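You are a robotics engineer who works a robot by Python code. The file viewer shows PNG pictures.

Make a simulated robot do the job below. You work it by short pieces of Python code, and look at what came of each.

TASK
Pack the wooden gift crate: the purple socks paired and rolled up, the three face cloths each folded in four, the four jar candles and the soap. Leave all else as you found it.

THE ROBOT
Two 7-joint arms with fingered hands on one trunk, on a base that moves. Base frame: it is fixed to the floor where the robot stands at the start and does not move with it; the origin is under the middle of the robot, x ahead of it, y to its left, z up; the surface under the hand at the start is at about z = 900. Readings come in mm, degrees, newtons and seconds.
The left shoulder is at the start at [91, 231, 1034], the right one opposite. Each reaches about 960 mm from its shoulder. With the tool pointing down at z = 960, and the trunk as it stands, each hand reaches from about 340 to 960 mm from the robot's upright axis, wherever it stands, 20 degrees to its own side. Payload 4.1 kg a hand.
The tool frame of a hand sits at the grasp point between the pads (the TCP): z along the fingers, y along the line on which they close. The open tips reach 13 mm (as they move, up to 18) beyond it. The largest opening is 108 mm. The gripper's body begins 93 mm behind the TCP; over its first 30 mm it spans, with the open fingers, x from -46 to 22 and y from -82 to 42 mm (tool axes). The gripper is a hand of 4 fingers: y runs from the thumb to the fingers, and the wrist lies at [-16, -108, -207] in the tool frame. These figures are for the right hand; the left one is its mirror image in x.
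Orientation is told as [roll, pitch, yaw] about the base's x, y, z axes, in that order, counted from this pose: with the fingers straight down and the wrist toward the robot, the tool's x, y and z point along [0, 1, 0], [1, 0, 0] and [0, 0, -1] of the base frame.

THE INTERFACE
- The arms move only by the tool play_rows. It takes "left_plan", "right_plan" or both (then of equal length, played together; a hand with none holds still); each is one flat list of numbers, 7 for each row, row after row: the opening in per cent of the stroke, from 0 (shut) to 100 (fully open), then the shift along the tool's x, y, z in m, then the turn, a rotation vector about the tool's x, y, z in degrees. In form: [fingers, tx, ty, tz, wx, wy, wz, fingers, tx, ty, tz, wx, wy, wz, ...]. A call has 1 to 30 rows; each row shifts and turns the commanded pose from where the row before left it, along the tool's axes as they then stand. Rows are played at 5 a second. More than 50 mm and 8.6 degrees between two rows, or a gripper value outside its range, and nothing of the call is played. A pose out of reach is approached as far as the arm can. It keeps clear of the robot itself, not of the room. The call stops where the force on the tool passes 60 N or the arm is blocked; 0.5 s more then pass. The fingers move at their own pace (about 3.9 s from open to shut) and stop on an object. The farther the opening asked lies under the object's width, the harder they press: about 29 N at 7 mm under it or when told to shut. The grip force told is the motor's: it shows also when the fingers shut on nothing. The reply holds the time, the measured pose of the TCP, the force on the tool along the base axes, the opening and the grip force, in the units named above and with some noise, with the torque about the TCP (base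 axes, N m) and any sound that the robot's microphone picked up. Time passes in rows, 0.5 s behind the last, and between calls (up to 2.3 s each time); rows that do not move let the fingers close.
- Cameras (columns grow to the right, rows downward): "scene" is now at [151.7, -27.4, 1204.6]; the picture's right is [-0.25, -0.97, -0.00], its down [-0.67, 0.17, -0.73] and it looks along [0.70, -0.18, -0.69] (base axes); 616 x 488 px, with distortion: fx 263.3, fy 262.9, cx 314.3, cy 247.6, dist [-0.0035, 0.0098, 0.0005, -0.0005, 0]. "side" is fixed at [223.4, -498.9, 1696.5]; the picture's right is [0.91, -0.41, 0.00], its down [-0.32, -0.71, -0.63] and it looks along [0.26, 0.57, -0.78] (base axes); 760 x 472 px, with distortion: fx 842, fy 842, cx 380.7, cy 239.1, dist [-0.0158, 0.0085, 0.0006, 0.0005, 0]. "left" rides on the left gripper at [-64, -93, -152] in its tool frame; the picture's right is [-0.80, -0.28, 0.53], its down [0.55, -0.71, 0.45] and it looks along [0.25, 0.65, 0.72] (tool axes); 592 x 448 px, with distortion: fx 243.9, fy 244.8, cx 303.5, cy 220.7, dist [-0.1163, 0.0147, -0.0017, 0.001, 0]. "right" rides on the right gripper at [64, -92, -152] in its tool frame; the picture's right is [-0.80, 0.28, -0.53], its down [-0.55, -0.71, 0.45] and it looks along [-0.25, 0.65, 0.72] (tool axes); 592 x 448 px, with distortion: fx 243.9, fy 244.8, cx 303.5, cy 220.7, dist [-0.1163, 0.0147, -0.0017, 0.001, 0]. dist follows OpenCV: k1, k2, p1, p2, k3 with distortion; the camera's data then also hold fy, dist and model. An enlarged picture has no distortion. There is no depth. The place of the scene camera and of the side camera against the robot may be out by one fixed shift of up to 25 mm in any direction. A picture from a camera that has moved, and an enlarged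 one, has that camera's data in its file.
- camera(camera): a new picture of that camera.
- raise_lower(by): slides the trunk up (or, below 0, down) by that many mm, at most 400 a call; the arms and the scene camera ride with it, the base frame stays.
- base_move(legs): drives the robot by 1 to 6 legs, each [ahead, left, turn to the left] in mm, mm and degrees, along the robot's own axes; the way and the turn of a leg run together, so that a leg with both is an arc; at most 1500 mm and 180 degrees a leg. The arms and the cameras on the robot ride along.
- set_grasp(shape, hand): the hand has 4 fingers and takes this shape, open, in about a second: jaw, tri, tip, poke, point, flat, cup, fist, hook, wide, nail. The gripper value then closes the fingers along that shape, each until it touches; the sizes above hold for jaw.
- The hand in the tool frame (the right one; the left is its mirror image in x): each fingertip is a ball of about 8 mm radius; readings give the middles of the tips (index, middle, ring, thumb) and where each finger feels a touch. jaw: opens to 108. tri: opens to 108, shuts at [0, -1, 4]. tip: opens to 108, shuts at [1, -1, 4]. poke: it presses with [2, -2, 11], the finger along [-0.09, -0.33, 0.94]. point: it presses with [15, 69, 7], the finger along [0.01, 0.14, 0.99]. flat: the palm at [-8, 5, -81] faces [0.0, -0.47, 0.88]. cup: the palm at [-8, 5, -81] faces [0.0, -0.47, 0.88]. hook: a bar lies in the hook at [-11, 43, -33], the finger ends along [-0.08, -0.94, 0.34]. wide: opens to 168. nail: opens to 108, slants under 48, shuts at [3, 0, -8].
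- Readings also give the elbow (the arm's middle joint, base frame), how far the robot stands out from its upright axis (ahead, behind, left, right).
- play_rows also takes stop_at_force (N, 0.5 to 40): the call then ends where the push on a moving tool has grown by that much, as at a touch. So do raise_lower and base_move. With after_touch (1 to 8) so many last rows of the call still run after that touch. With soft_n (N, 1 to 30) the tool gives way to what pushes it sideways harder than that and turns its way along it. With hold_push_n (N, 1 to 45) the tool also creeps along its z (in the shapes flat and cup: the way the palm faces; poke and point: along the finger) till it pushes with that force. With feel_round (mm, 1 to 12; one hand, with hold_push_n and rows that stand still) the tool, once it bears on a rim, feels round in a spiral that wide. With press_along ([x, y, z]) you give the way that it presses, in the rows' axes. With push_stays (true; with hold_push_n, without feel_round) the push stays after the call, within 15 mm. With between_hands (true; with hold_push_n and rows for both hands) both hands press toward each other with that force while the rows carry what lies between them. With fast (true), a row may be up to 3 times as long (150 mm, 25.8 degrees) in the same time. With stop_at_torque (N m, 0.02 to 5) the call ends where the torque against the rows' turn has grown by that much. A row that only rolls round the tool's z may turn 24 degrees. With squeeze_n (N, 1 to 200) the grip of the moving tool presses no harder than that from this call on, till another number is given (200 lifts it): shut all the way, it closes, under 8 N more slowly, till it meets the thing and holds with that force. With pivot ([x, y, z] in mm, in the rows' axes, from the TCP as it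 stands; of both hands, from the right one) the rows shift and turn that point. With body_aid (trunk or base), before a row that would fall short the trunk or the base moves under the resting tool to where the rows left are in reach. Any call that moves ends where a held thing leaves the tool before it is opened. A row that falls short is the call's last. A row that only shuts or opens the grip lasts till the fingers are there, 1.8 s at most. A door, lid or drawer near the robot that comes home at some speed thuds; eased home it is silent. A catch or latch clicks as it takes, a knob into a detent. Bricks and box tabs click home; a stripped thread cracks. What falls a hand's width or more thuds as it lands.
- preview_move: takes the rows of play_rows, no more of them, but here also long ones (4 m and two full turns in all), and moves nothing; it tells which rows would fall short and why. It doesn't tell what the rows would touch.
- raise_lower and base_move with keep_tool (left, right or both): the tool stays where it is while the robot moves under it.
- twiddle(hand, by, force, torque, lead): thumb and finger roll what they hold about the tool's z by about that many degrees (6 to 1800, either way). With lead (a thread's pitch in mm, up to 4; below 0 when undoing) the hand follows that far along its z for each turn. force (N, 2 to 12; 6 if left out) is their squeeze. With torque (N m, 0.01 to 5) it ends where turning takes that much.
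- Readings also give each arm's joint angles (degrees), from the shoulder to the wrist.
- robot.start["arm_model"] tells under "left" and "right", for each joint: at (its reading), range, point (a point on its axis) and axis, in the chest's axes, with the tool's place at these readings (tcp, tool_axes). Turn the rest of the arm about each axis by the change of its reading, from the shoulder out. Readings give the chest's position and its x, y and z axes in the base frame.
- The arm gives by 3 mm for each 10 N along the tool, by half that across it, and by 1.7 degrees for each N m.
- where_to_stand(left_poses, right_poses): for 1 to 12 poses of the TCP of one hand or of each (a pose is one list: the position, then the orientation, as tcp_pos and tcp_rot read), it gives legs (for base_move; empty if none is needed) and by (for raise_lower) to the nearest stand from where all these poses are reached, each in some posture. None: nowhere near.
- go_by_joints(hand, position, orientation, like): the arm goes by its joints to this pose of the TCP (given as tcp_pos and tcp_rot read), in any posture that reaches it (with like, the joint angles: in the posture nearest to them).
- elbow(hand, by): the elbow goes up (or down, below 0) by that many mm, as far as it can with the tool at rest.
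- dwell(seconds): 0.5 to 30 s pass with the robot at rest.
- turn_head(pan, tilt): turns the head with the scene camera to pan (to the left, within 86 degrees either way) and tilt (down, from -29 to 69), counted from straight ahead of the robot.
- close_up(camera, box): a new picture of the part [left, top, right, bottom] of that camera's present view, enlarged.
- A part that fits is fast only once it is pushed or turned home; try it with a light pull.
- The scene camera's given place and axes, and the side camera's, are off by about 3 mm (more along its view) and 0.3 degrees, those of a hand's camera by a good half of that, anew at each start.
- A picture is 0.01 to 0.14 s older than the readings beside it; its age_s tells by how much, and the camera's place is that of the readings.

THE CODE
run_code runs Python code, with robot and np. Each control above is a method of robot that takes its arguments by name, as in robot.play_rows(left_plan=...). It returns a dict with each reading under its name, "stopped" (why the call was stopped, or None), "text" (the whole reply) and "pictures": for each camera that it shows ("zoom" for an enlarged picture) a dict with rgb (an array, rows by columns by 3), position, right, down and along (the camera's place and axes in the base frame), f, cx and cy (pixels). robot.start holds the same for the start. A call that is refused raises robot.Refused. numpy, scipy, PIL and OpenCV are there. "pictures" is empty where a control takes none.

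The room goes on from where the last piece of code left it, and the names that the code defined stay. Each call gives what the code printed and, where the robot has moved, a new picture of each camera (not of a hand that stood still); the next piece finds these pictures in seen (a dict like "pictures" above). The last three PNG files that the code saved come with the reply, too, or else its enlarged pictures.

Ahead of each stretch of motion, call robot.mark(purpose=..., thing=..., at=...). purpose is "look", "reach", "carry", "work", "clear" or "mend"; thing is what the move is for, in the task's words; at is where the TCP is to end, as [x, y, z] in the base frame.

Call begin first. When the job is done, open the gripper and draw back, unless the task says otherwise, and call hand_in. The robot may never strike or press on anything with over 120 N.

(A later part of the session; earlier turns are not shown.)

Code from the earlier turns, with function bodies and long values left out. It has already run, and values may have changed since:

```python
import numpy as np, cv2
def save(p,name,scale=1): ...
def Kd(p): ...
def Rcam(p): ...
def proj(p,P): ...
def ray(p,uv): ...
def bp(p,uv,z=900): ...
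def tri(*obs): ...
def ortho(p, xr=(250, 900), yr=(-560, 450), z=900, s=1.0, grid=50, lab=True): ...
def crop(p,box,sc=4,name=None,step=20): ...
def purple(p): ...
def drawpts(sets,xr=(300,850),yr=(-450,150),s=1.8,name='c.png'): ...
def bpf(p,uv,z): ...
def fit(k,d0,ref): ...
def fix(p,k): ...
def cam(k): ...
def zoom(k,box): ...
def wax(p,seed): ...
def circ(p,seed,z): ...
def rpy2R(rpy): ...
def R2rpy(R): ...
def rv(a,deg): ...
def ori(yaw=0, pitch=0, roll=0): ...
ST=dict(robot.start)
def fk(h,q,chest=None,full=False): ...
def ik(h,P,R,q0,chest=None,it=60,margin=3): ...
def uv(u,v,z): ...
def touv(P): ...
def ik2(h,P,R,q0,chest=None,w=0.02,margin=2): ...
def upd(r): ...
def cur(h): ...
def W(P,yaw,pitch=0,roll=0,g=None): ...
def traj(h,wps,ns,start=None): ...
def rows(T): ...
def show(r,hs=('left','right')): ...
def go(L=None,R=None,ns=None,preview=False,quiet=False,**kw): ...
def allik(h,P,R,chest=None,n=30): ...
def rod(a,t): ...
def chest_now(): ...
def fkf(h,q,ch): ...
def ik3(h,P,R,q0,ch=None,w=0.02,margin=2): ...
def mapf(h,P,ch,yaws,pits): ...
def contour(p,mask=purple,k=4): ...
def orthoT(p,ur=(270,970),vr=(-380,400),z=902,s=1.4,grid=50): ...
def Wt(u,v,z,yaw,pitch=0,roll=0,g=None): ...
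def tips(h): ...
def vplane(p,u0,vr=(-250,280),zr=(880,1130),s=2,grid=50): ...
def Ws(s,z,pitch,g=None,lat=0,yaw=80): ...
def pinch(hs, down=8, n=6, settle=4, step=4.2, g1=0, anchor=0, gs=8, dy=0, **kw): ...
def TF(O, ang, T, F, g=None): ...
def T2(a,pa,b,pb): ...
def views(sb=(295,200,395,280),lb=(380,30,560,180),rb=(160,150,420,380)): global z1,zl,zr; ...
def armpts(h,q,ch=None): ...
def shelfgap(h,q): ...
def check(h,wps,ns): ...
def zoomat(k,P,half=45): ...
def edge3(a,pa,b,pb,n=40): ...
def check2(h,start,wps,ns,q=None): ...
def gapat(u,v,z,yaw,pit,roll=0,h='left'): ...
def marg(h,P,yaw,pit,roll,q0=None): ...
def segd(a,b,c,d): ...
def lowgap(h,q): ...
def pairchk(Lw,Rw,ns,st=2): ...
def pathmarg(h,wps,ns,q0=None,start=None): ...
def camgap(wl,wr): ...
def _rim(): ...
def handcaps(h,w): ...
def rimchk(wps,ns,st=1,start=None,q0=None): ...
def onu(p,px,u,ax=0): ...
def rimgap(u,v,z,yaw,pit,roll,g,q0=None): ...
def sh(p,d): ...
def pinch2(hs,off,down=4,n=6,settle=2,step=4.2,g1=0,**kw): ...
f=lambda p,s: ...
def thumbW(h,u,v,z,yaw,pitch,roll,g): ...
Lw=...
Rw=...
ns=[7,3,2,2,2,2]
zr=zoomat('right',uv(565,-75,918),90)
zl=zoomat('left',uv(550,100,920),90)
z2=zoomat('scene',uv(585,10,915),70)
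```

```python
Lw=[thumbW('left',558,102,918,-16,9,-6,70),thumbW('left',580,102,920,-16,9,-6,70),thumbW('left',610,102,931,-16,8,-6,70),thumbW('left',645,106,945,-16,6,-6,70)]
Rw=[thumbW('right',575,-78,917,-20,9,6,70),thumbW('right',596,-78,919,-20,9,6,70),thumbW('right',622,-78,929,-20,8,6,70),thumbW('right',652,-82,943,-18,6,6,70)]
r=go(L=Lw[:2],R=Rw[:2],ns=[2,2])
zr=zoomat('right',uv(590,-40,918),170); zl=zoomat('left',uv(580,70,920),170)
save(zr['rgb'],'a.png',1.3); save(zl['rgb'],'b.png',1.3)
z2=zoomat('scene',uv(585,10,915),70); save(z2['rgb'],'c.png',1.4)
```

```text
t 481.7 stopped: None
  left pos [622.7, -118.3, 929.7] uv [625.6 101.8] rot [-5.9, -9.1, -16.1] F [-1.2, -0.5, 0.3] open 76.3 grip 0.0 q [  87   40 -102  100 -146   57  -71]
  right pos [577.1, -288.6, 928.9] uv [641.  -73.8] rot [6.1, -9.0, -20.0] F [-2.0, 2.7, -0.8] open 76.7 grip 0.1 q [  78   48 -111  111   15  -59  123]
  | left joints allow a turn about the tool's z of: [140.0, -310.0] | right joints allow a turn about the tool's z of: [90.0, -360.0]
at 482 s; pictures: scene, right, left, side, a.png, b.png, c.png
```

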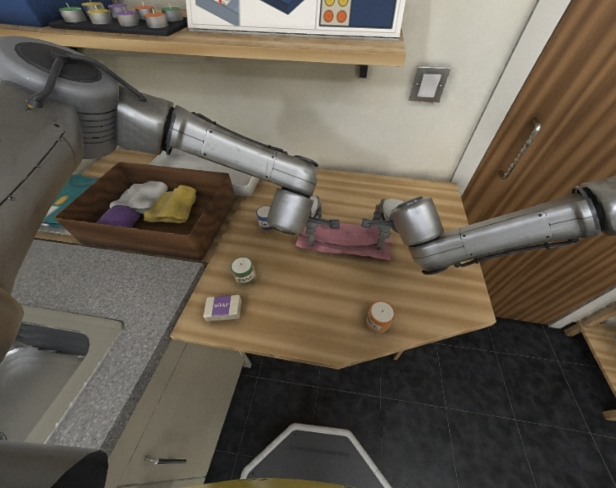

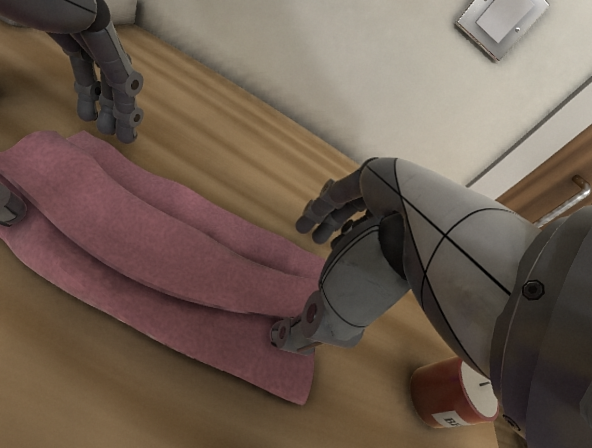

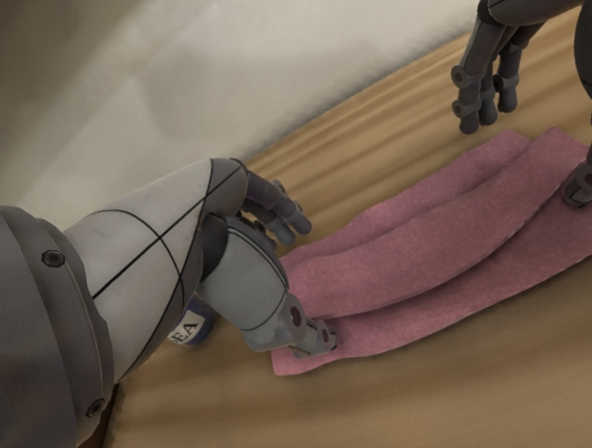

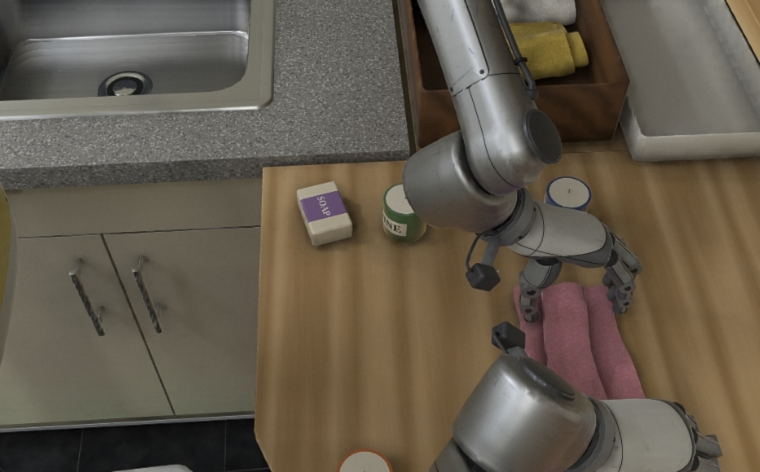

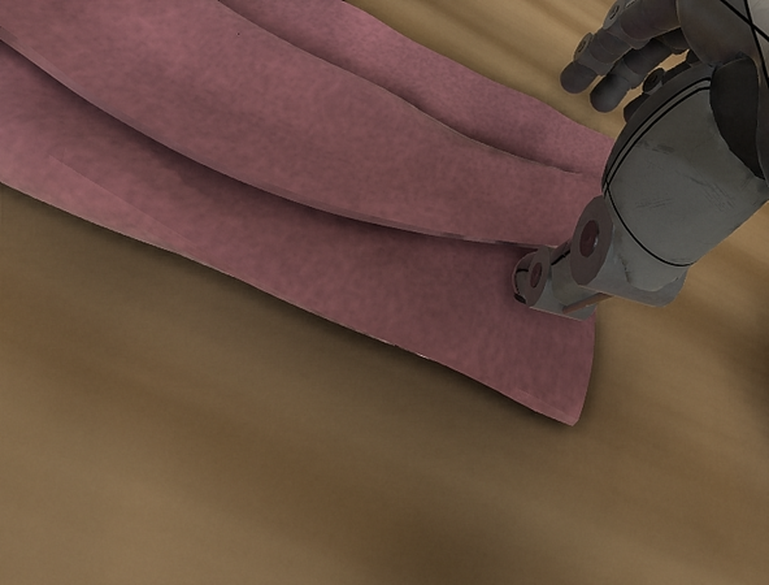

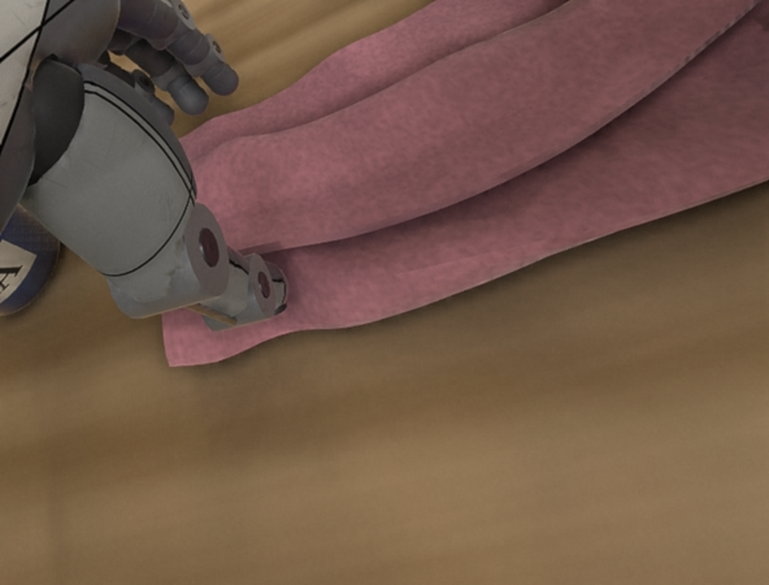

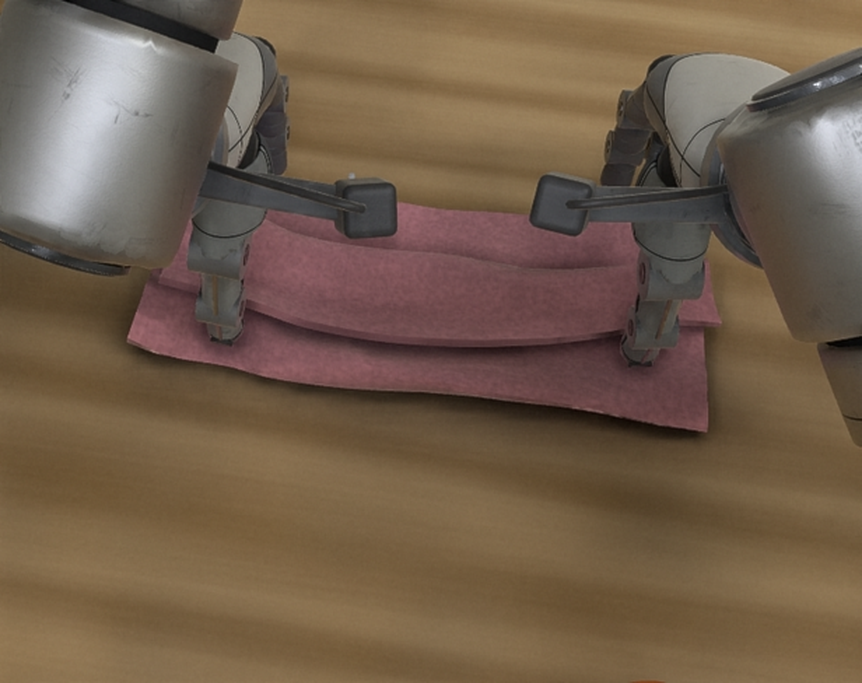

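```python
save(orthoT(z2,(520,740),(-180,180),912,2.6,20),'a.png',1)
def TF2(h,uT,zT,d,zF,v,yaw,roll):
    dz=zF+2.3-zT; s=np.hypot(d,dz)
    return thumbW(h,uT,v,zT,yaw,np.degrees(np.arcsin(dz/s)),roll,(s-16.5)/1.07)
uL,uR=580,595
Lw=[thumbW('left',577,102,940,-16,10,-6,55),thumbW('left',uL,102,936,-16,13,-6,9),TF2('left',uL,914.5,24,918,102,-16,-6)]
Rw=[thumbW('right',593,-78,936,-20,10,6,55),thumbW('right',uR,-78,932,-20,13,6,9),TF2('right',uR,914.5,24,918,-78,-20,6)]
ns=[3,10,3]
Lw2=[TF2('left',uL,914.5,60,919,102,-16,-6),TF2('left',uL,914.5,108,921,102,-16,-6)]
Rw2=[TF2('right',uR,914.5,60,919,-78,-20,6),TF2('right',uR,914.5,100,921,-78,-20,6)]
print([w[3:].round(1) for w in Lw+Lw2])
pairchk(Lw+Lw2,Rw+Rw2,ns+[7,9],4); go(Lw+Lw2,Rw+Rw2,ns+[7,9],preview=True); print([camgap(a,b) for a,b in zip(Lw+Lw2,Rw+Rw2)])
```

```text
[array([-16.,  10.,  -6.,  55.]), array([-16.,  13.,  -6.,   9.]), array([-16. ,  13.6,  -6. ,   7.7]), array([-16. ,   6.5,  -6. ,  41. ]), array([-16. ,   4.7,  -6. ,  85.8])]
0 arms 94 | shelf 146 194 | low ('table', 97) ('spice', 69)
4 arms 95 | shelf 152 199 | low ('table', 115) ('spice', 73)
8 arms 98 | shelf 168 215 | low ('table', 112) ('spice', 64)
12 arms 100 | shelf 182 228 | low ('pine', 105) ('spice', 56)
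16 arms 99 | shelf 200 244 | low ('table', 81) ('spice', 37)
20 arms 99 | shelf 176 221 | low ('table', 87) ('spice', 49)
24 arms 96 | shelf 149 198 | low ('table', 92) ('spice', 61)
28 arms 93 | shelf 134 186 | low ('table', 93) ('spice', 67)
32 arms 92 | shelf 126 181 | low ('table', 94) ('spice', 70)
left max step 10.7 max turn 1.4
right max step 9.3 max turn 1.4
every row is in reach
left fingertips at the last pose, as now bent (base frame): [[671.0, -144.0, 923.0], [676.0, -126.0, 921.0], [682.0, -109.0, 923.0], [587.0, -106.0, 915.0]]
right fingertips at the last pose, as now bent (base frame): [[627.0, -296.0, 923.0], [621.0, -313.0, 921.0], [614.0, -331.0, 923.0], [537.0, -278.0, 914.0]]
[np.float64(74.0), np.float64(79.0), np.float64(79.0), np.float64(76.0), np.float64(71.0)]
at 482 s; pictures: scene, side, a.png
```

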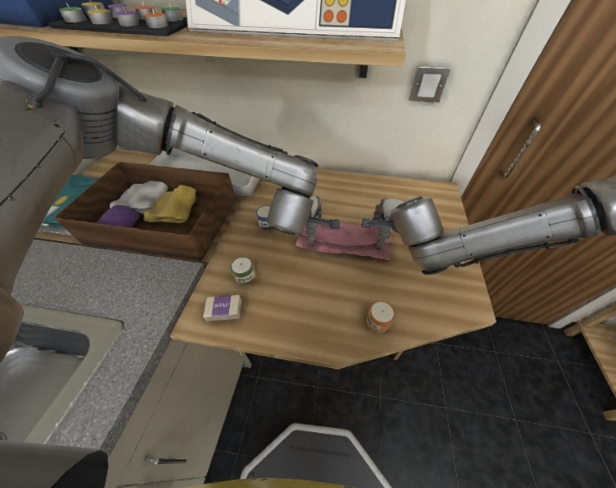

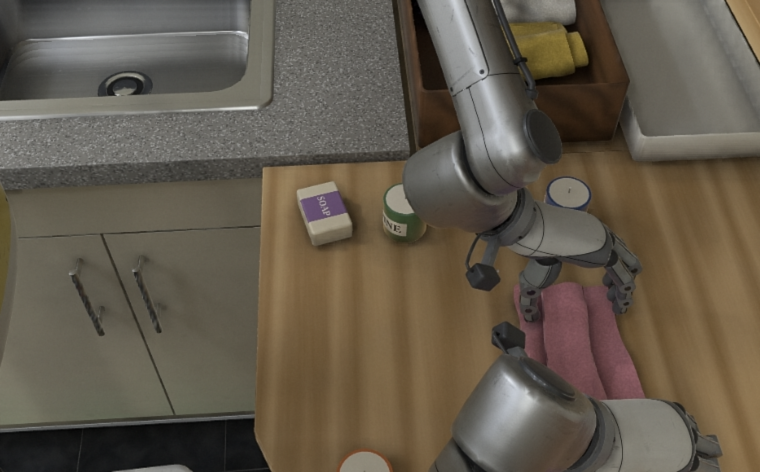

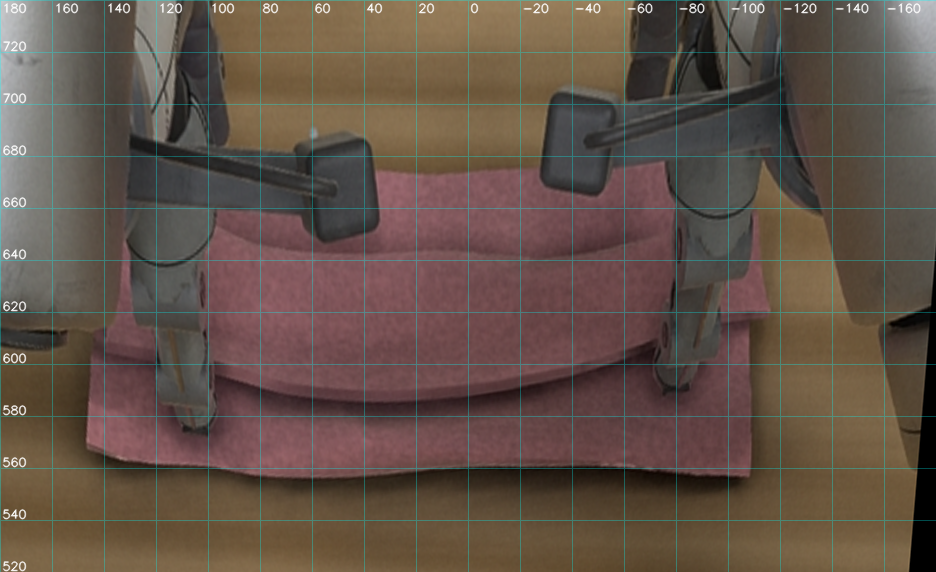

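```python
Lw=[thumbW('left',578,102,942,-16,10,-6,55),thumbW('left',uL,102,938,-16,13,-6,9),TF2('left',uL,914.5,24,918,102,-16,-6)]
Rw=[thumbW('right',594,-78,937,-20,10,6,55),thumbW('right',uR,-78,932,-20,12,6,9),TF2('right',uR,914.5,24,917.5,-78,-20,6)]
robot.mark(purpose='mend',thing='pink face cloth (roll the folded-back edge open)',at=Lw[-1][:3].tolist())
r=go(L=Lw,R=Rw,ns=[3,10,3],stop_at_force=8) if False else go(L=Lw,R=Rw,ns=[3,10,3])
print(tips('left'),tips('right'),ST.get('left_touch'),ST.get('right_touch')); print(r['text'][:900])
zr=zoomat('right',uv(610,-60,918),120); zl=zoomat('left',uv(595,85,920),120)
save(zr['rgb'],'a.png',1.3); save(zl['rgb'],'b.png',1.3)
```

```text
t 485.5 stopped: None
  left pos [590.5, -105.3, 922.1] uv [590.9 103. ] rot [-5.9, -13.7, -15.7] F [0.8, -1.6, 4.8] open 7.6 grip 0.0 q [  84   40 -102  108 -156   66  -64]
  right pos [543.1, -281.4, 921.2] uv [606.6 -78.7] rot [5.8, -12.6, -20.0] F [0.3, 2.3, 3.4] open 8.3 grip 0.0 q [  76   49 -112  116    7  -66  127]
  | left joints allow a turn about the tool's z of: [150.0, -330.0] | right joints allow a turn about the tool's z of: [80.0, -360.0]
[[603.1  94.2 922. ]
 [602.7 113.3 920.3]
 [600.9 131.7 921.8]
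 [580.8 101.1 916.3]] [[ 619.2  -69.9  920.6]
 [ 618.9  -88.3  918.5]
 [ 620.  -106.5  921.6]
 [ 595.9  -78.3  916.1]] [None, None, None, [-1.2, -35.5, 13.8]] [None, None, None, [-9.1, -31.5, 11.8]]
time: 485.5
left_tcp_pos: [590.5, -105.3, 922.1]
left_tcp_rot: [-5.9, -13.7, -15.7]
left_ft_force: [0.8, -1.6, 4.8]
left_ft_torque: [0.09, 0.15, 0.45]
left_opening: 7.6
left_finger_force: 0.0
left_shape: jaw
left_fingertips: [[-9.4, 11.1, 3.8], [9.8, 11.8, 3.7], [28.0, 11.7, 0.3], [-0.8, -11.3, 3.3]]
left_joint angles: [84.4, 40.3, -102.1, 108.4, -155.9, 66.2, -63.6]
left_elbow: [514.0, 226.0, 1309.0]
right_tcp_pos: [543.1, -281.4, 921.2]
right_tcp_rot: [5.8, -12.6, -20.0]
right_ft_force: [0.3, 2.3, 3.4]
right_ft_torque: [-0.2, 0.08, -0.36]
right_opening: 8.3
right_finger_force: 0.0
right_shape: jaw
right_fingertips: [[8.4, 12.2, 4.2], [-10.1, 11.4, 4.3], [-27.9, 13.2, -0.3], [0.1, -11.6, 2.7]]
right_joint angles: [75.5, 48.7, -112.5, 115.7, 6.7, -66.0, 127.4]
right_elbow: [249.0, -523.0, 1269.0]
left joints allow a turn about the tool's z of: [150.0, -330.0]
right joints allow a turn ab
at 485 s; pictures: scene, right, left, side, a.png, b.png
```

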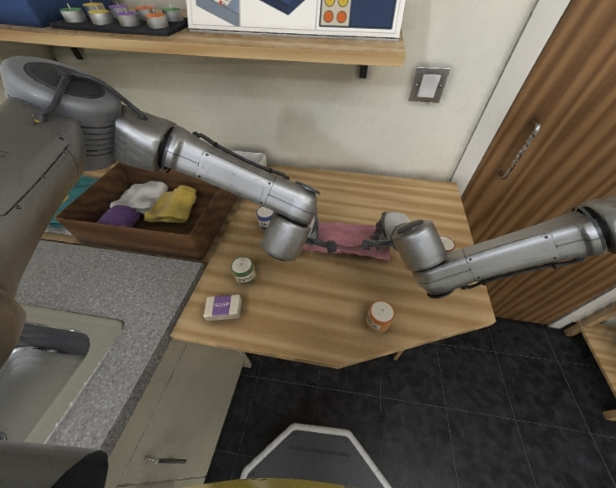

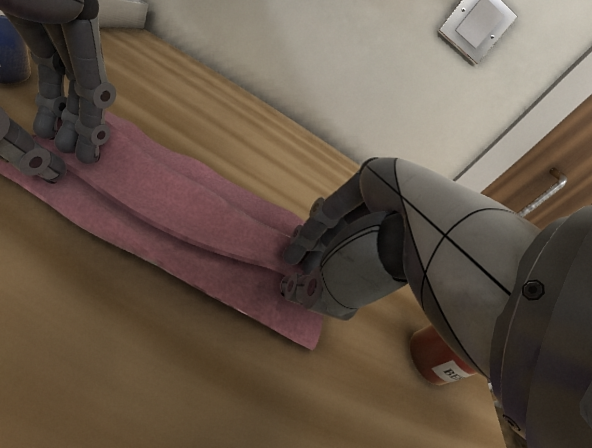

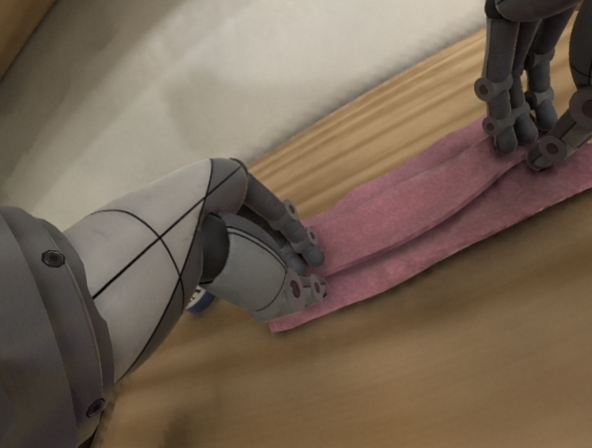

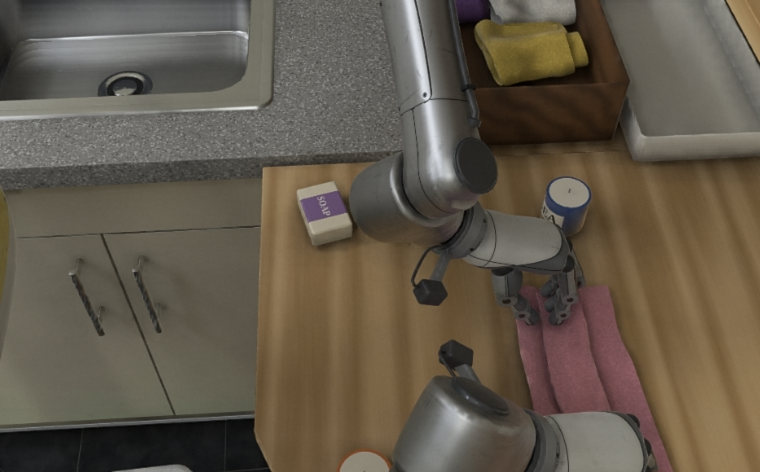

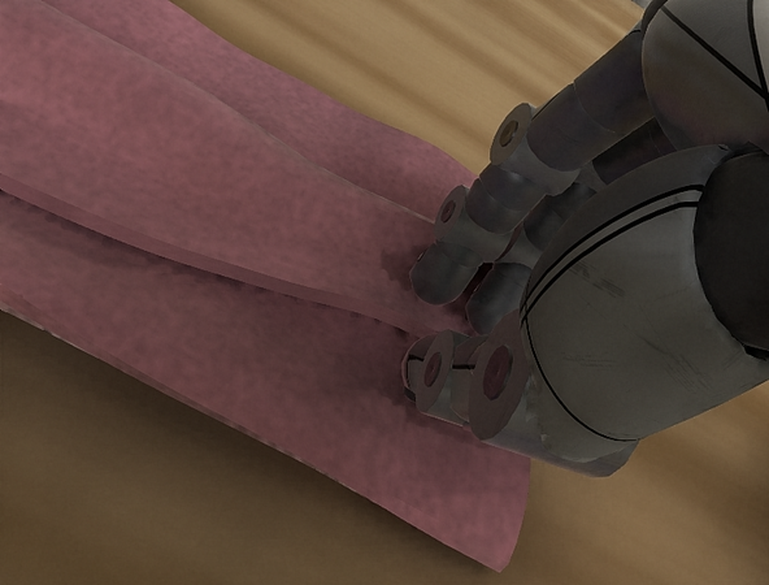

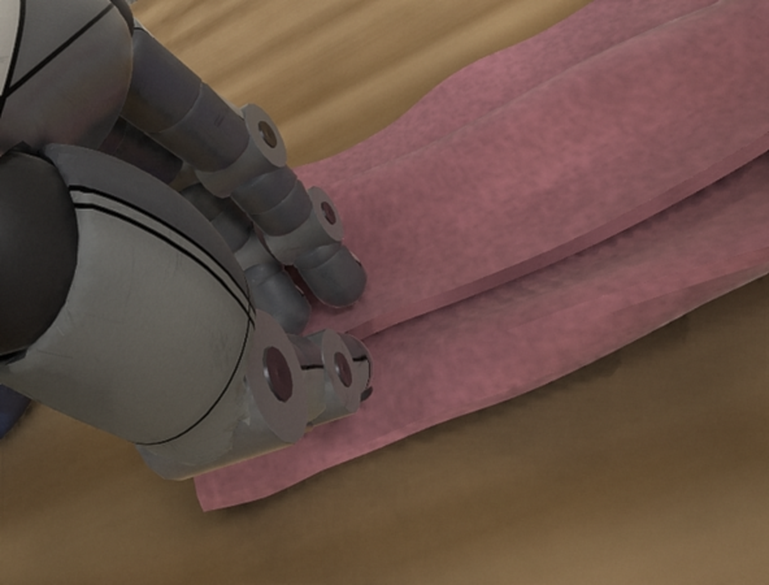

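```python
Lw2=[TF2('left',uL+0.5,916,60,919.5,101.5,-16,-6),TF2('left',uL+0.5,916,106,922,101.5,-16,-6)]
Rw2=[TF2('right',uR+1,916,58,919,-78.3,-20,6),TF2('right',uR+1,916,98,922,-78.3,-20,6)]
r=go(L=Lw2,R=Rw2,ns=[10,12])
print(tips('left'),tips('right'))
zr=zoomat('right',uv(630,-40,918),180); zl=zoomat('left',uv(620,70,920),180)
save(zr['rgb'],'a.png',1.3); save(zl['rgb'],'b.png',1.3)
z2=zoomat('scene',uv(615,10,915),70); save(z2['rgb'],'c.png',1.4)
```

```text
t 490.4 stopped: None
  left pos [629.3, -123.2, 921.9] uv [633.5  99.5] rot [-6.4, -4.3, -15.9] F [0.7, -0.2, 2.9] open 90.4 grip 0.0 q [  88   39 -104   94 -138   51  -76]
  right pos [580.6, -289.8, 921.9] uv [644.7 -73.7] rot [6.1, -4.9, -20.1] F [-0.3, 2.3, 0.1] open 85.0 grip 0.1 q [  80   47 -111  109   21  -55  121]
  | left joints allow a turn about the tool's z of: [140.0, -310.0] | right joints allow a turn about the tool's z of: [100.0, -360.0]
[[686.5  93.4 922.7]
 [685.9 113.  920.1]
 [684.3 128.8 923. ]
 [579.3 102.4 915.4]] [[ 693.8  -63.9  922.9]
 [ 694.   -83.5  921.1]
 [ 694.6 -101.1  923.5]
 [ 594.2  -79.   914. ]]
at 490 s; pictures: scene, right, left, side, a.png, b.png, c.png
```

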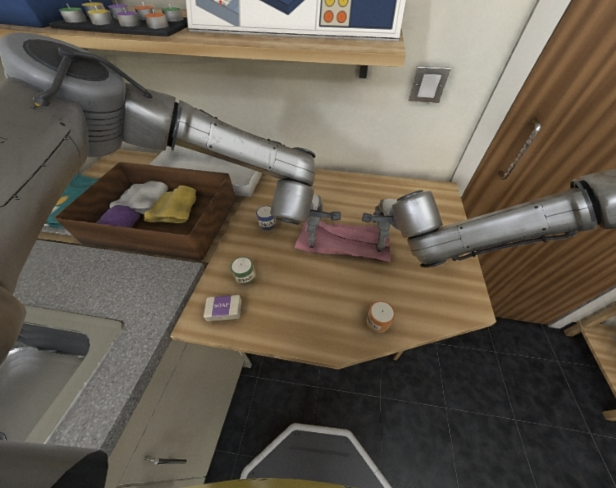

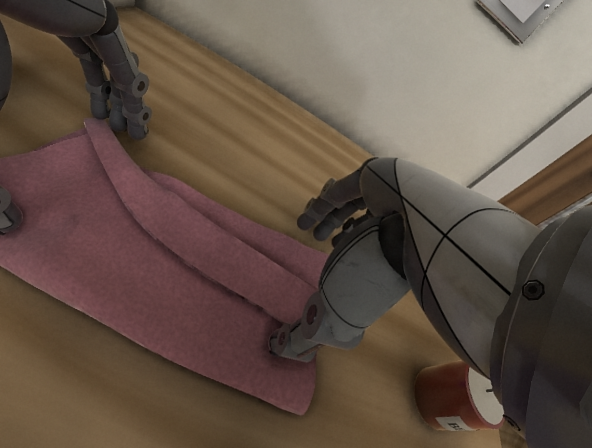

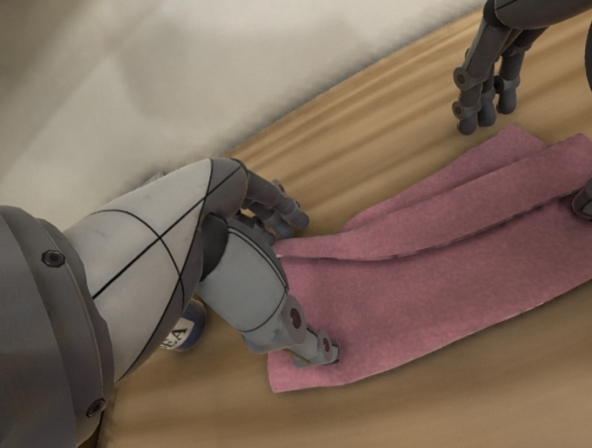

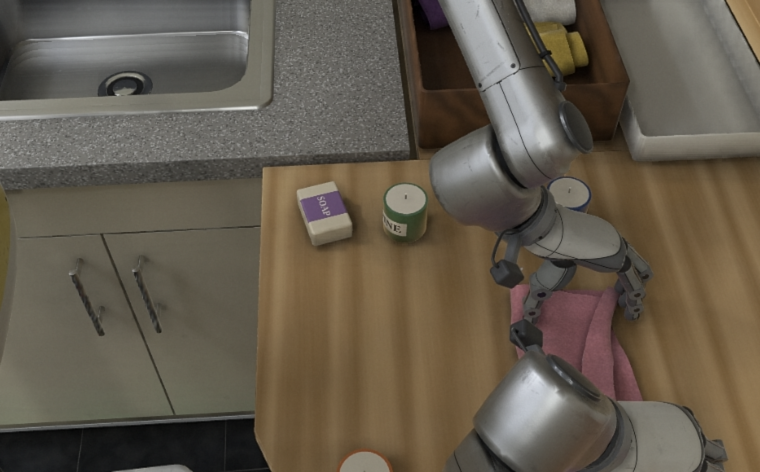

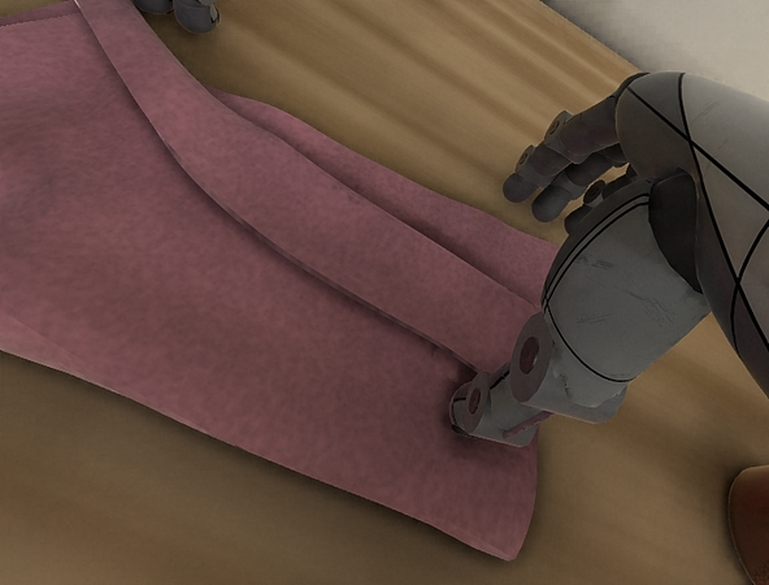

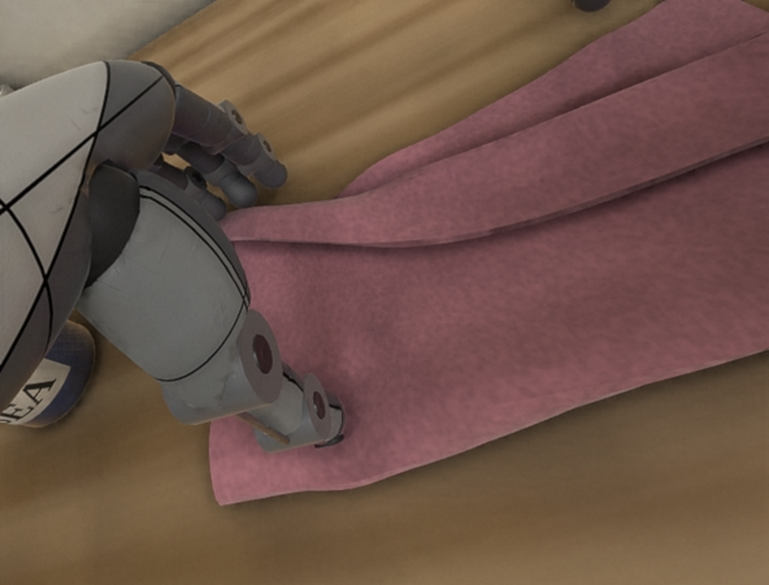

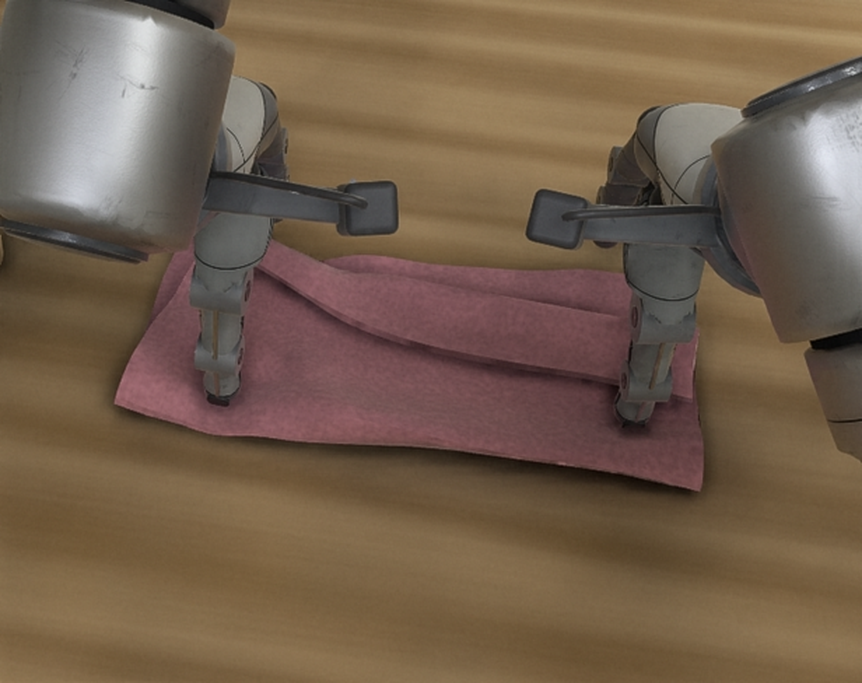

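```python
save(orthoT(z2,(520,740),(-180,180),910,2.6,20),'a.png',1)
zs=zoomat('side',uv(630,80,915),90); save(zs['rgb'],'b.png',1.3)
zr=zoomat('right',uv(655,95,915),60); save(zr['rgb'],'c.png',1.5)
```

```text
at 490 s; pictures: a.png, b.png, c.png
```

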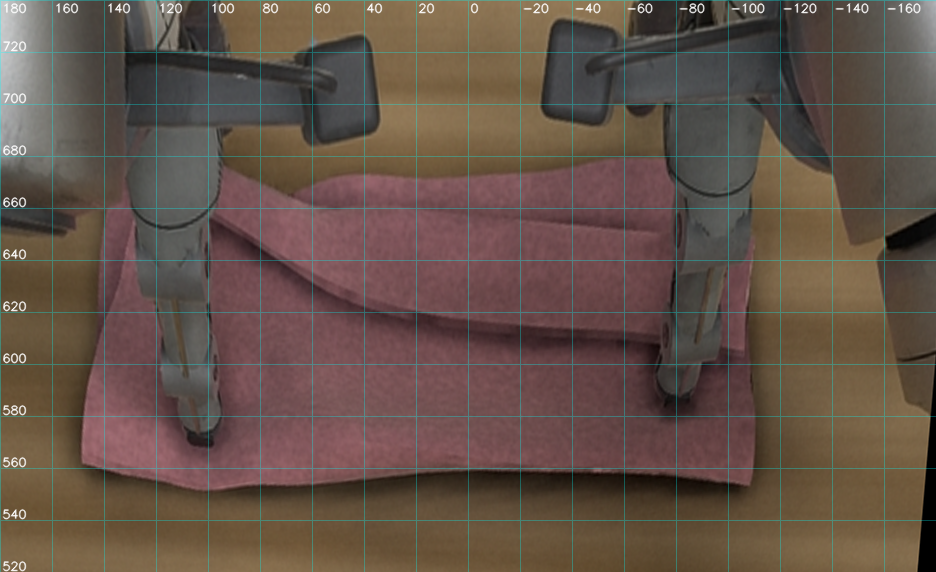

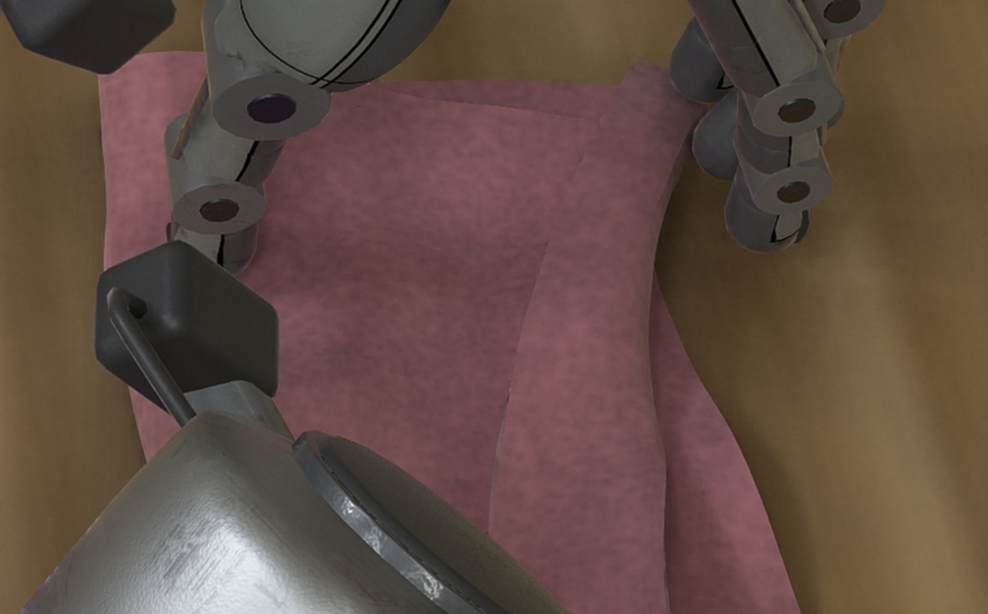

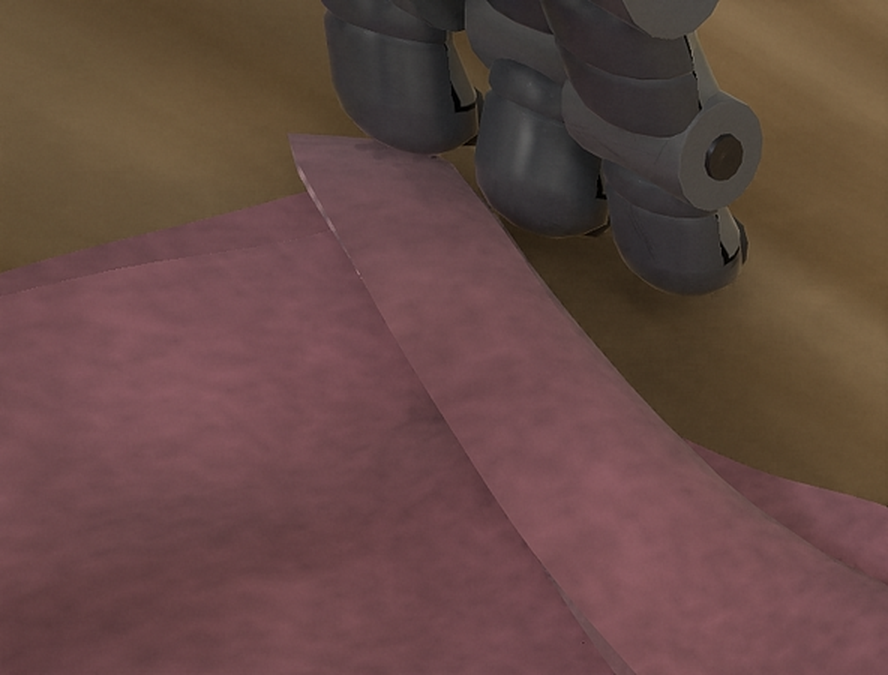

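```python
c=cur('left'); cu=touv(c[:3])
Lw=[Wt(cu[0]+4,cu[1]+2,945,-16,4,-6,84),Wt(625,150,985,-15,0,-7,60),Wt(620,158,990,-15,0,-7,55)]
Rw=[thumbW('right',594,-78,934,-20,7,6,66),thumbW('right',594,-62,932,-20,8,5,14),thumbW('right',594,-60,928,-20,8,5,10)]
ns=[3,11,2]
pairchk(Lw,Rw,ns,4); print([camgap(a,b) for a,b in zip(Lw,Rw)])
robot.mark(purpose='mend',thing='pink face cloth (roll the folded-back edge open)',at=Rw[-1][:3].tolist())
r=go(L=Lw,R=Rw,ns=ns)
z2=zoomat('scene',uv(620,10,915),70); save(z2['rgb'],'a.png',1.4)
save(orthoT(z2,(520,740),(-180,180),910,2.6,20),'b.png',1)
zl=zoomat('left',uv(620,20,915),150); save(zl['rgb'],'c.png',1.5)
```

```text
0 arms 93 | shelf 126 181 | low ('table', 95) ('spice', 77)
4 arms 95 | shelf 100 182 | low ('sea', 117) ('spice', 82)
8 arms 109 | shelf 85 193 | low ('sea', 120) ('spice', 74)
12 arms 130 | shelf 77 202 | low ('sea', 121) ('spice', 66)
16 arms 147 | shelf 78 209 | low ('sea', 126) ('spice', 58)
[np.float64(74.0), np.float64(132.0), np.float64(141.0)]
t 494.1 stopped: None
  left pos [637.2, -62.7, 989.8] uv [620.2 159. ] rot [-6.6, -0.2, -15.2] F [-0.2, -2.4, -1.8] open 59.8 grip 0.0 q [  94   51 -105   99 -124   47  -87]
  right pos [550.0, -264.7, 931.5] uv [607.4 -60.6] rot [5.1, -8.1, -19.7] F [0.6, 2.0, -1.4] open 11.9 grip 0.1 q [  78   47 -111  116   15  -65  124]
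  | left joints allow a turn about the tool's z of: [30.0, -310.0] | right joints allow a turn about the tool's z of: [80.0, -360.0]
at 494 s; pictures: scene, right, left, side, a.png, b.png, c.png
```

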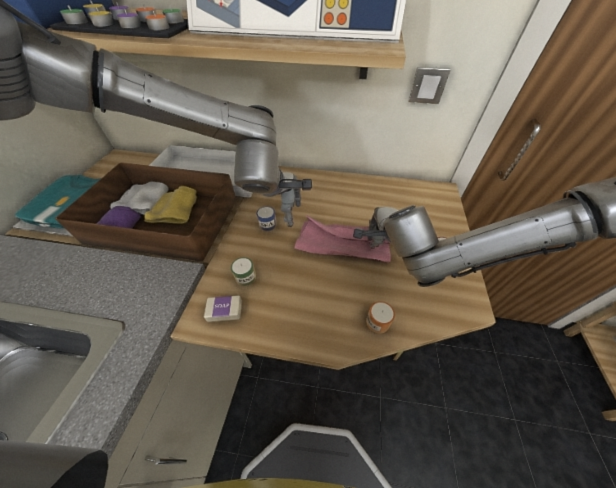

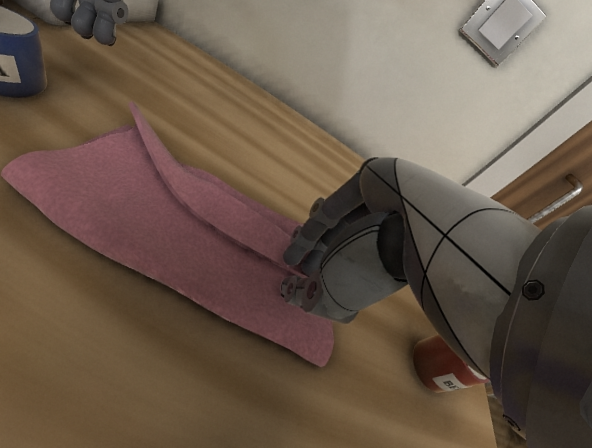

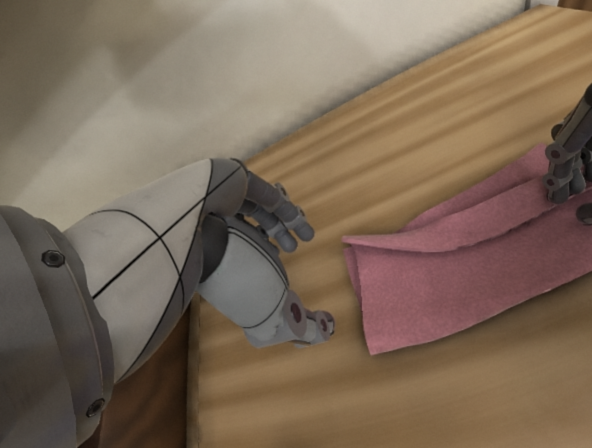

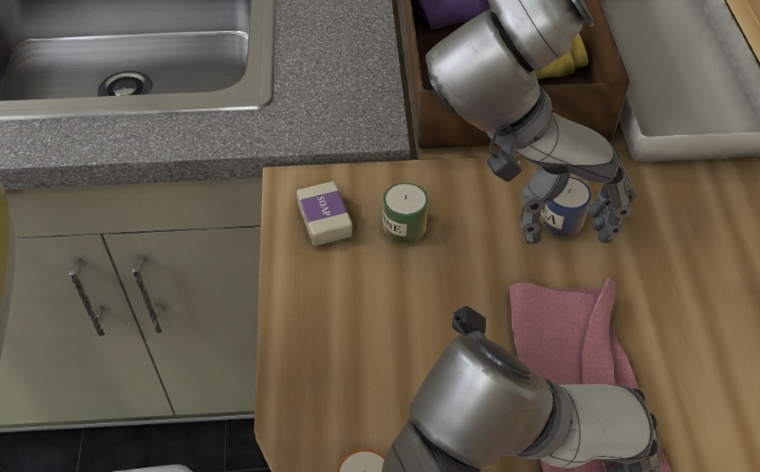

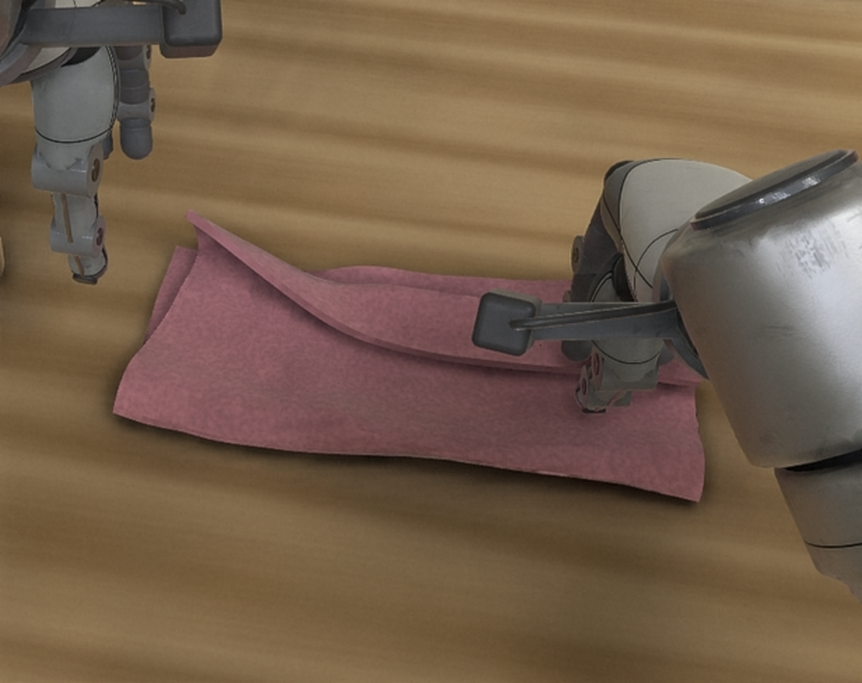

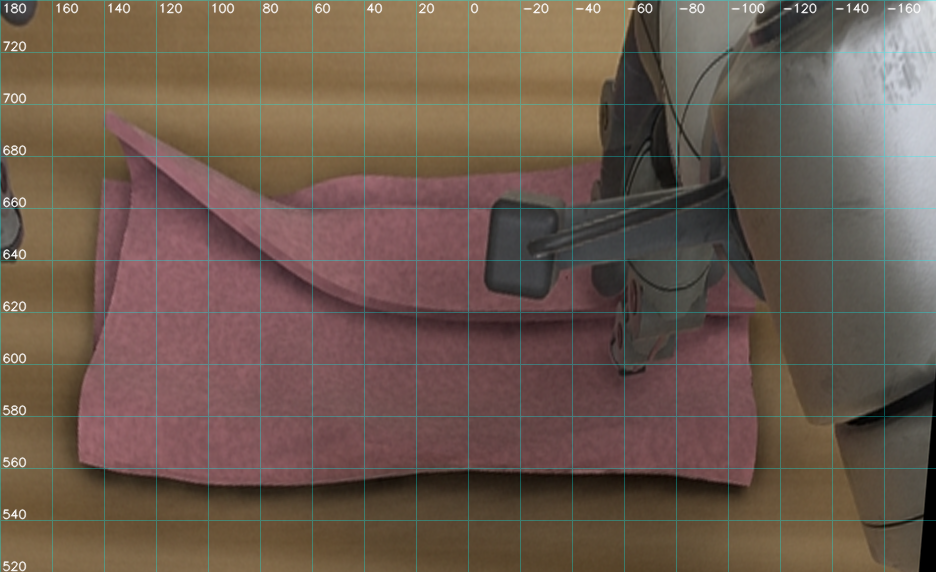

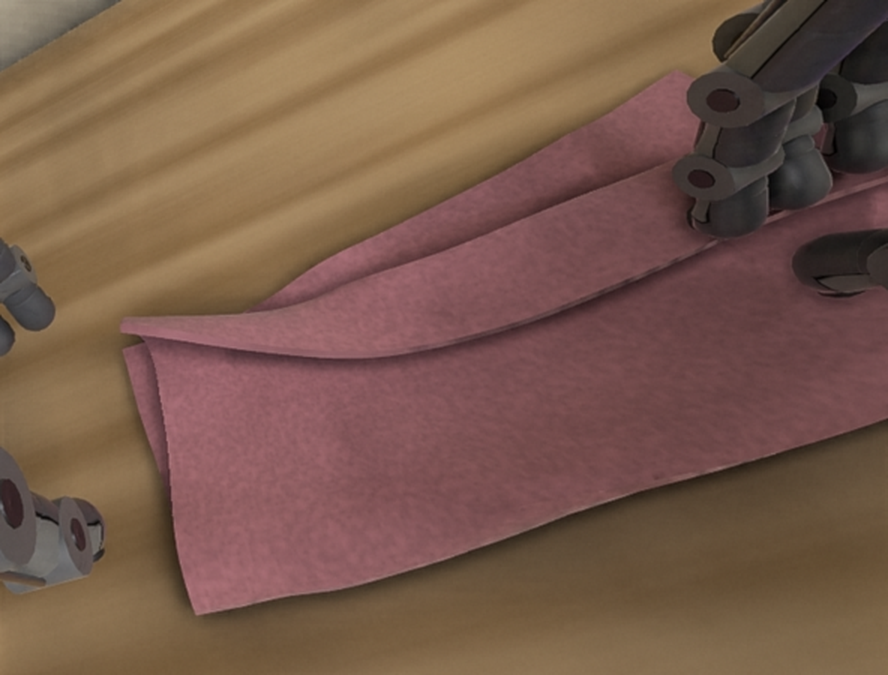

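```python
def TF3(h,uT,zT,d,zF,v,yaw,roll,c=1.5):
    dz=zF+c-zT; s=np.hypot(d,dz)
    return thumbW(h,uT,v,zT,yaw,np.degrees(np.arcsin(dz/s)),roll,(s-16.5)/1.07)
r=go(R=[TF3('right',597,913.5,27,915.5,-58,-20,3)],ns=[3])
print(tips('right'),ST.get('right_touch'),'right_touch' in r)
zl=zoomat('left',uv(620,-50,915),70); save(zl['rgb'],'a.png',1.4)
```

```text
t 495.2 stopped: None
  right pos [553.4, -263.4, 920.1] uv [610.1 -58.2] rot [3.0, -7.2, -20.1] F [-2.6, 1.1, 5.5] open 12.2 grip 0.0 q [  80   45 -113  114   18  -65  124]
  | right joints allow a turn about the tool's z of: [90.0, -360.0]
[[623.3 -48.5 918.3]
 [623.1 -68.2 917.1]
 [623.4 -86.  920.5]
 [596.8 -57.8 915.3]] [None, None, None, [-9.1, -31.5, 11.8]] False
at 495 s; pictures: scene, right, side, a.png
```

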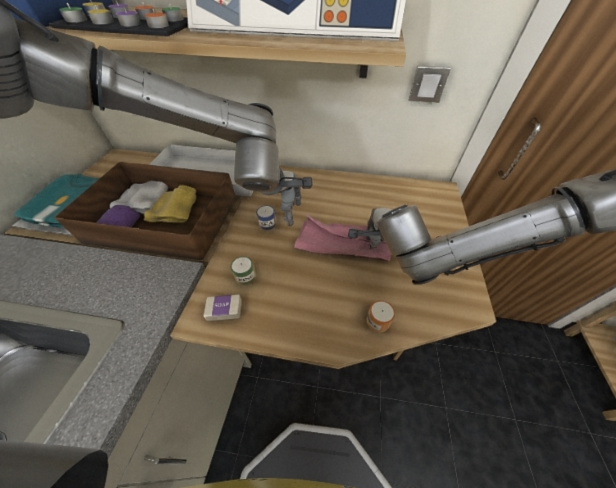

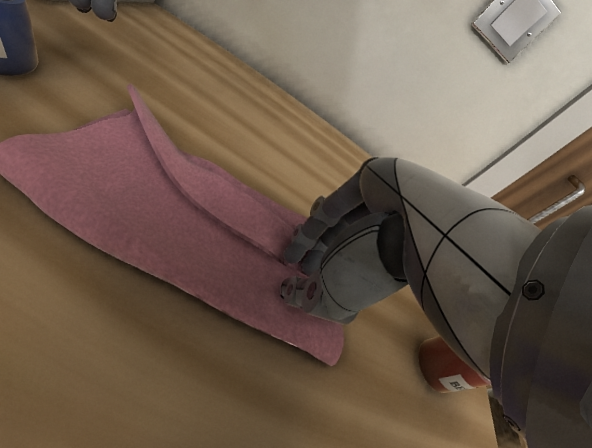

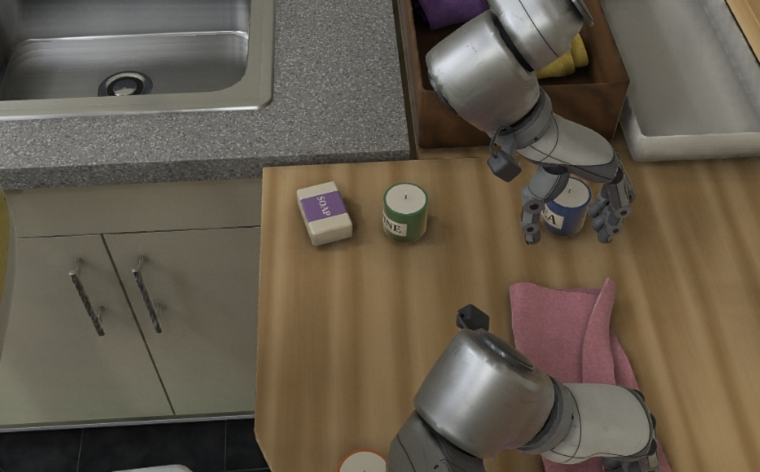

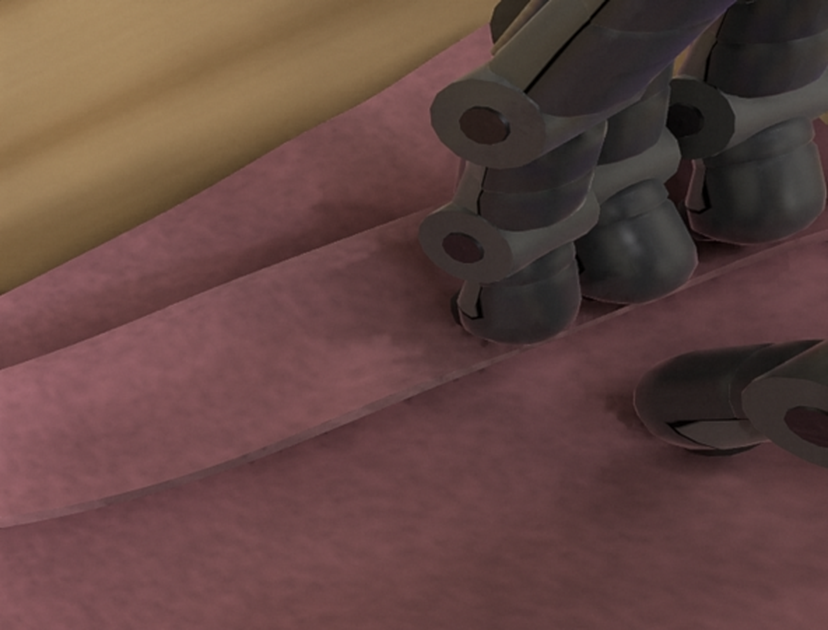

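```python
Rw2=[TF3('right',597,915,55,916.5,-58,-20,3),TF3('right',597,915,103,916.5,-58,-20,3)]
r=go(R=Rw2,ns=[8,12])
print(tips('right'))
z2=zoomat('scene',uv(620,10,915),70); save(z2['rgb'],'a.png',1.4)
save(orthoT(z2,(520,740),(-180,180),910,2.6,20),'b.png',1)
zl=zoomat('left',uv(630,10,915),160); save(zl['rgb'],'c.png',1.5)
```

```text
t 499.5 stopped: None
  right pos [591.4, -270.4, 918.1] uv [648.2 -51.8] rot [2.7, -1.7, -19.9] F [-0.1, 3.0, 2.6] open 89.8 grip 0.1 q [  82   43 -112  106   30  -57  117]
  | right joints allow a turn about the tool's z of: [100.0, -170.0]
[[699.4 -41.7 915.6]
 [699.2 -61.8 914.9]
 [699.6 -78.6 918.1]
 [596.2 -58.1 913.2]]
at 500 s; pictures: scene, right, side, a.png, b.png, c.png
```

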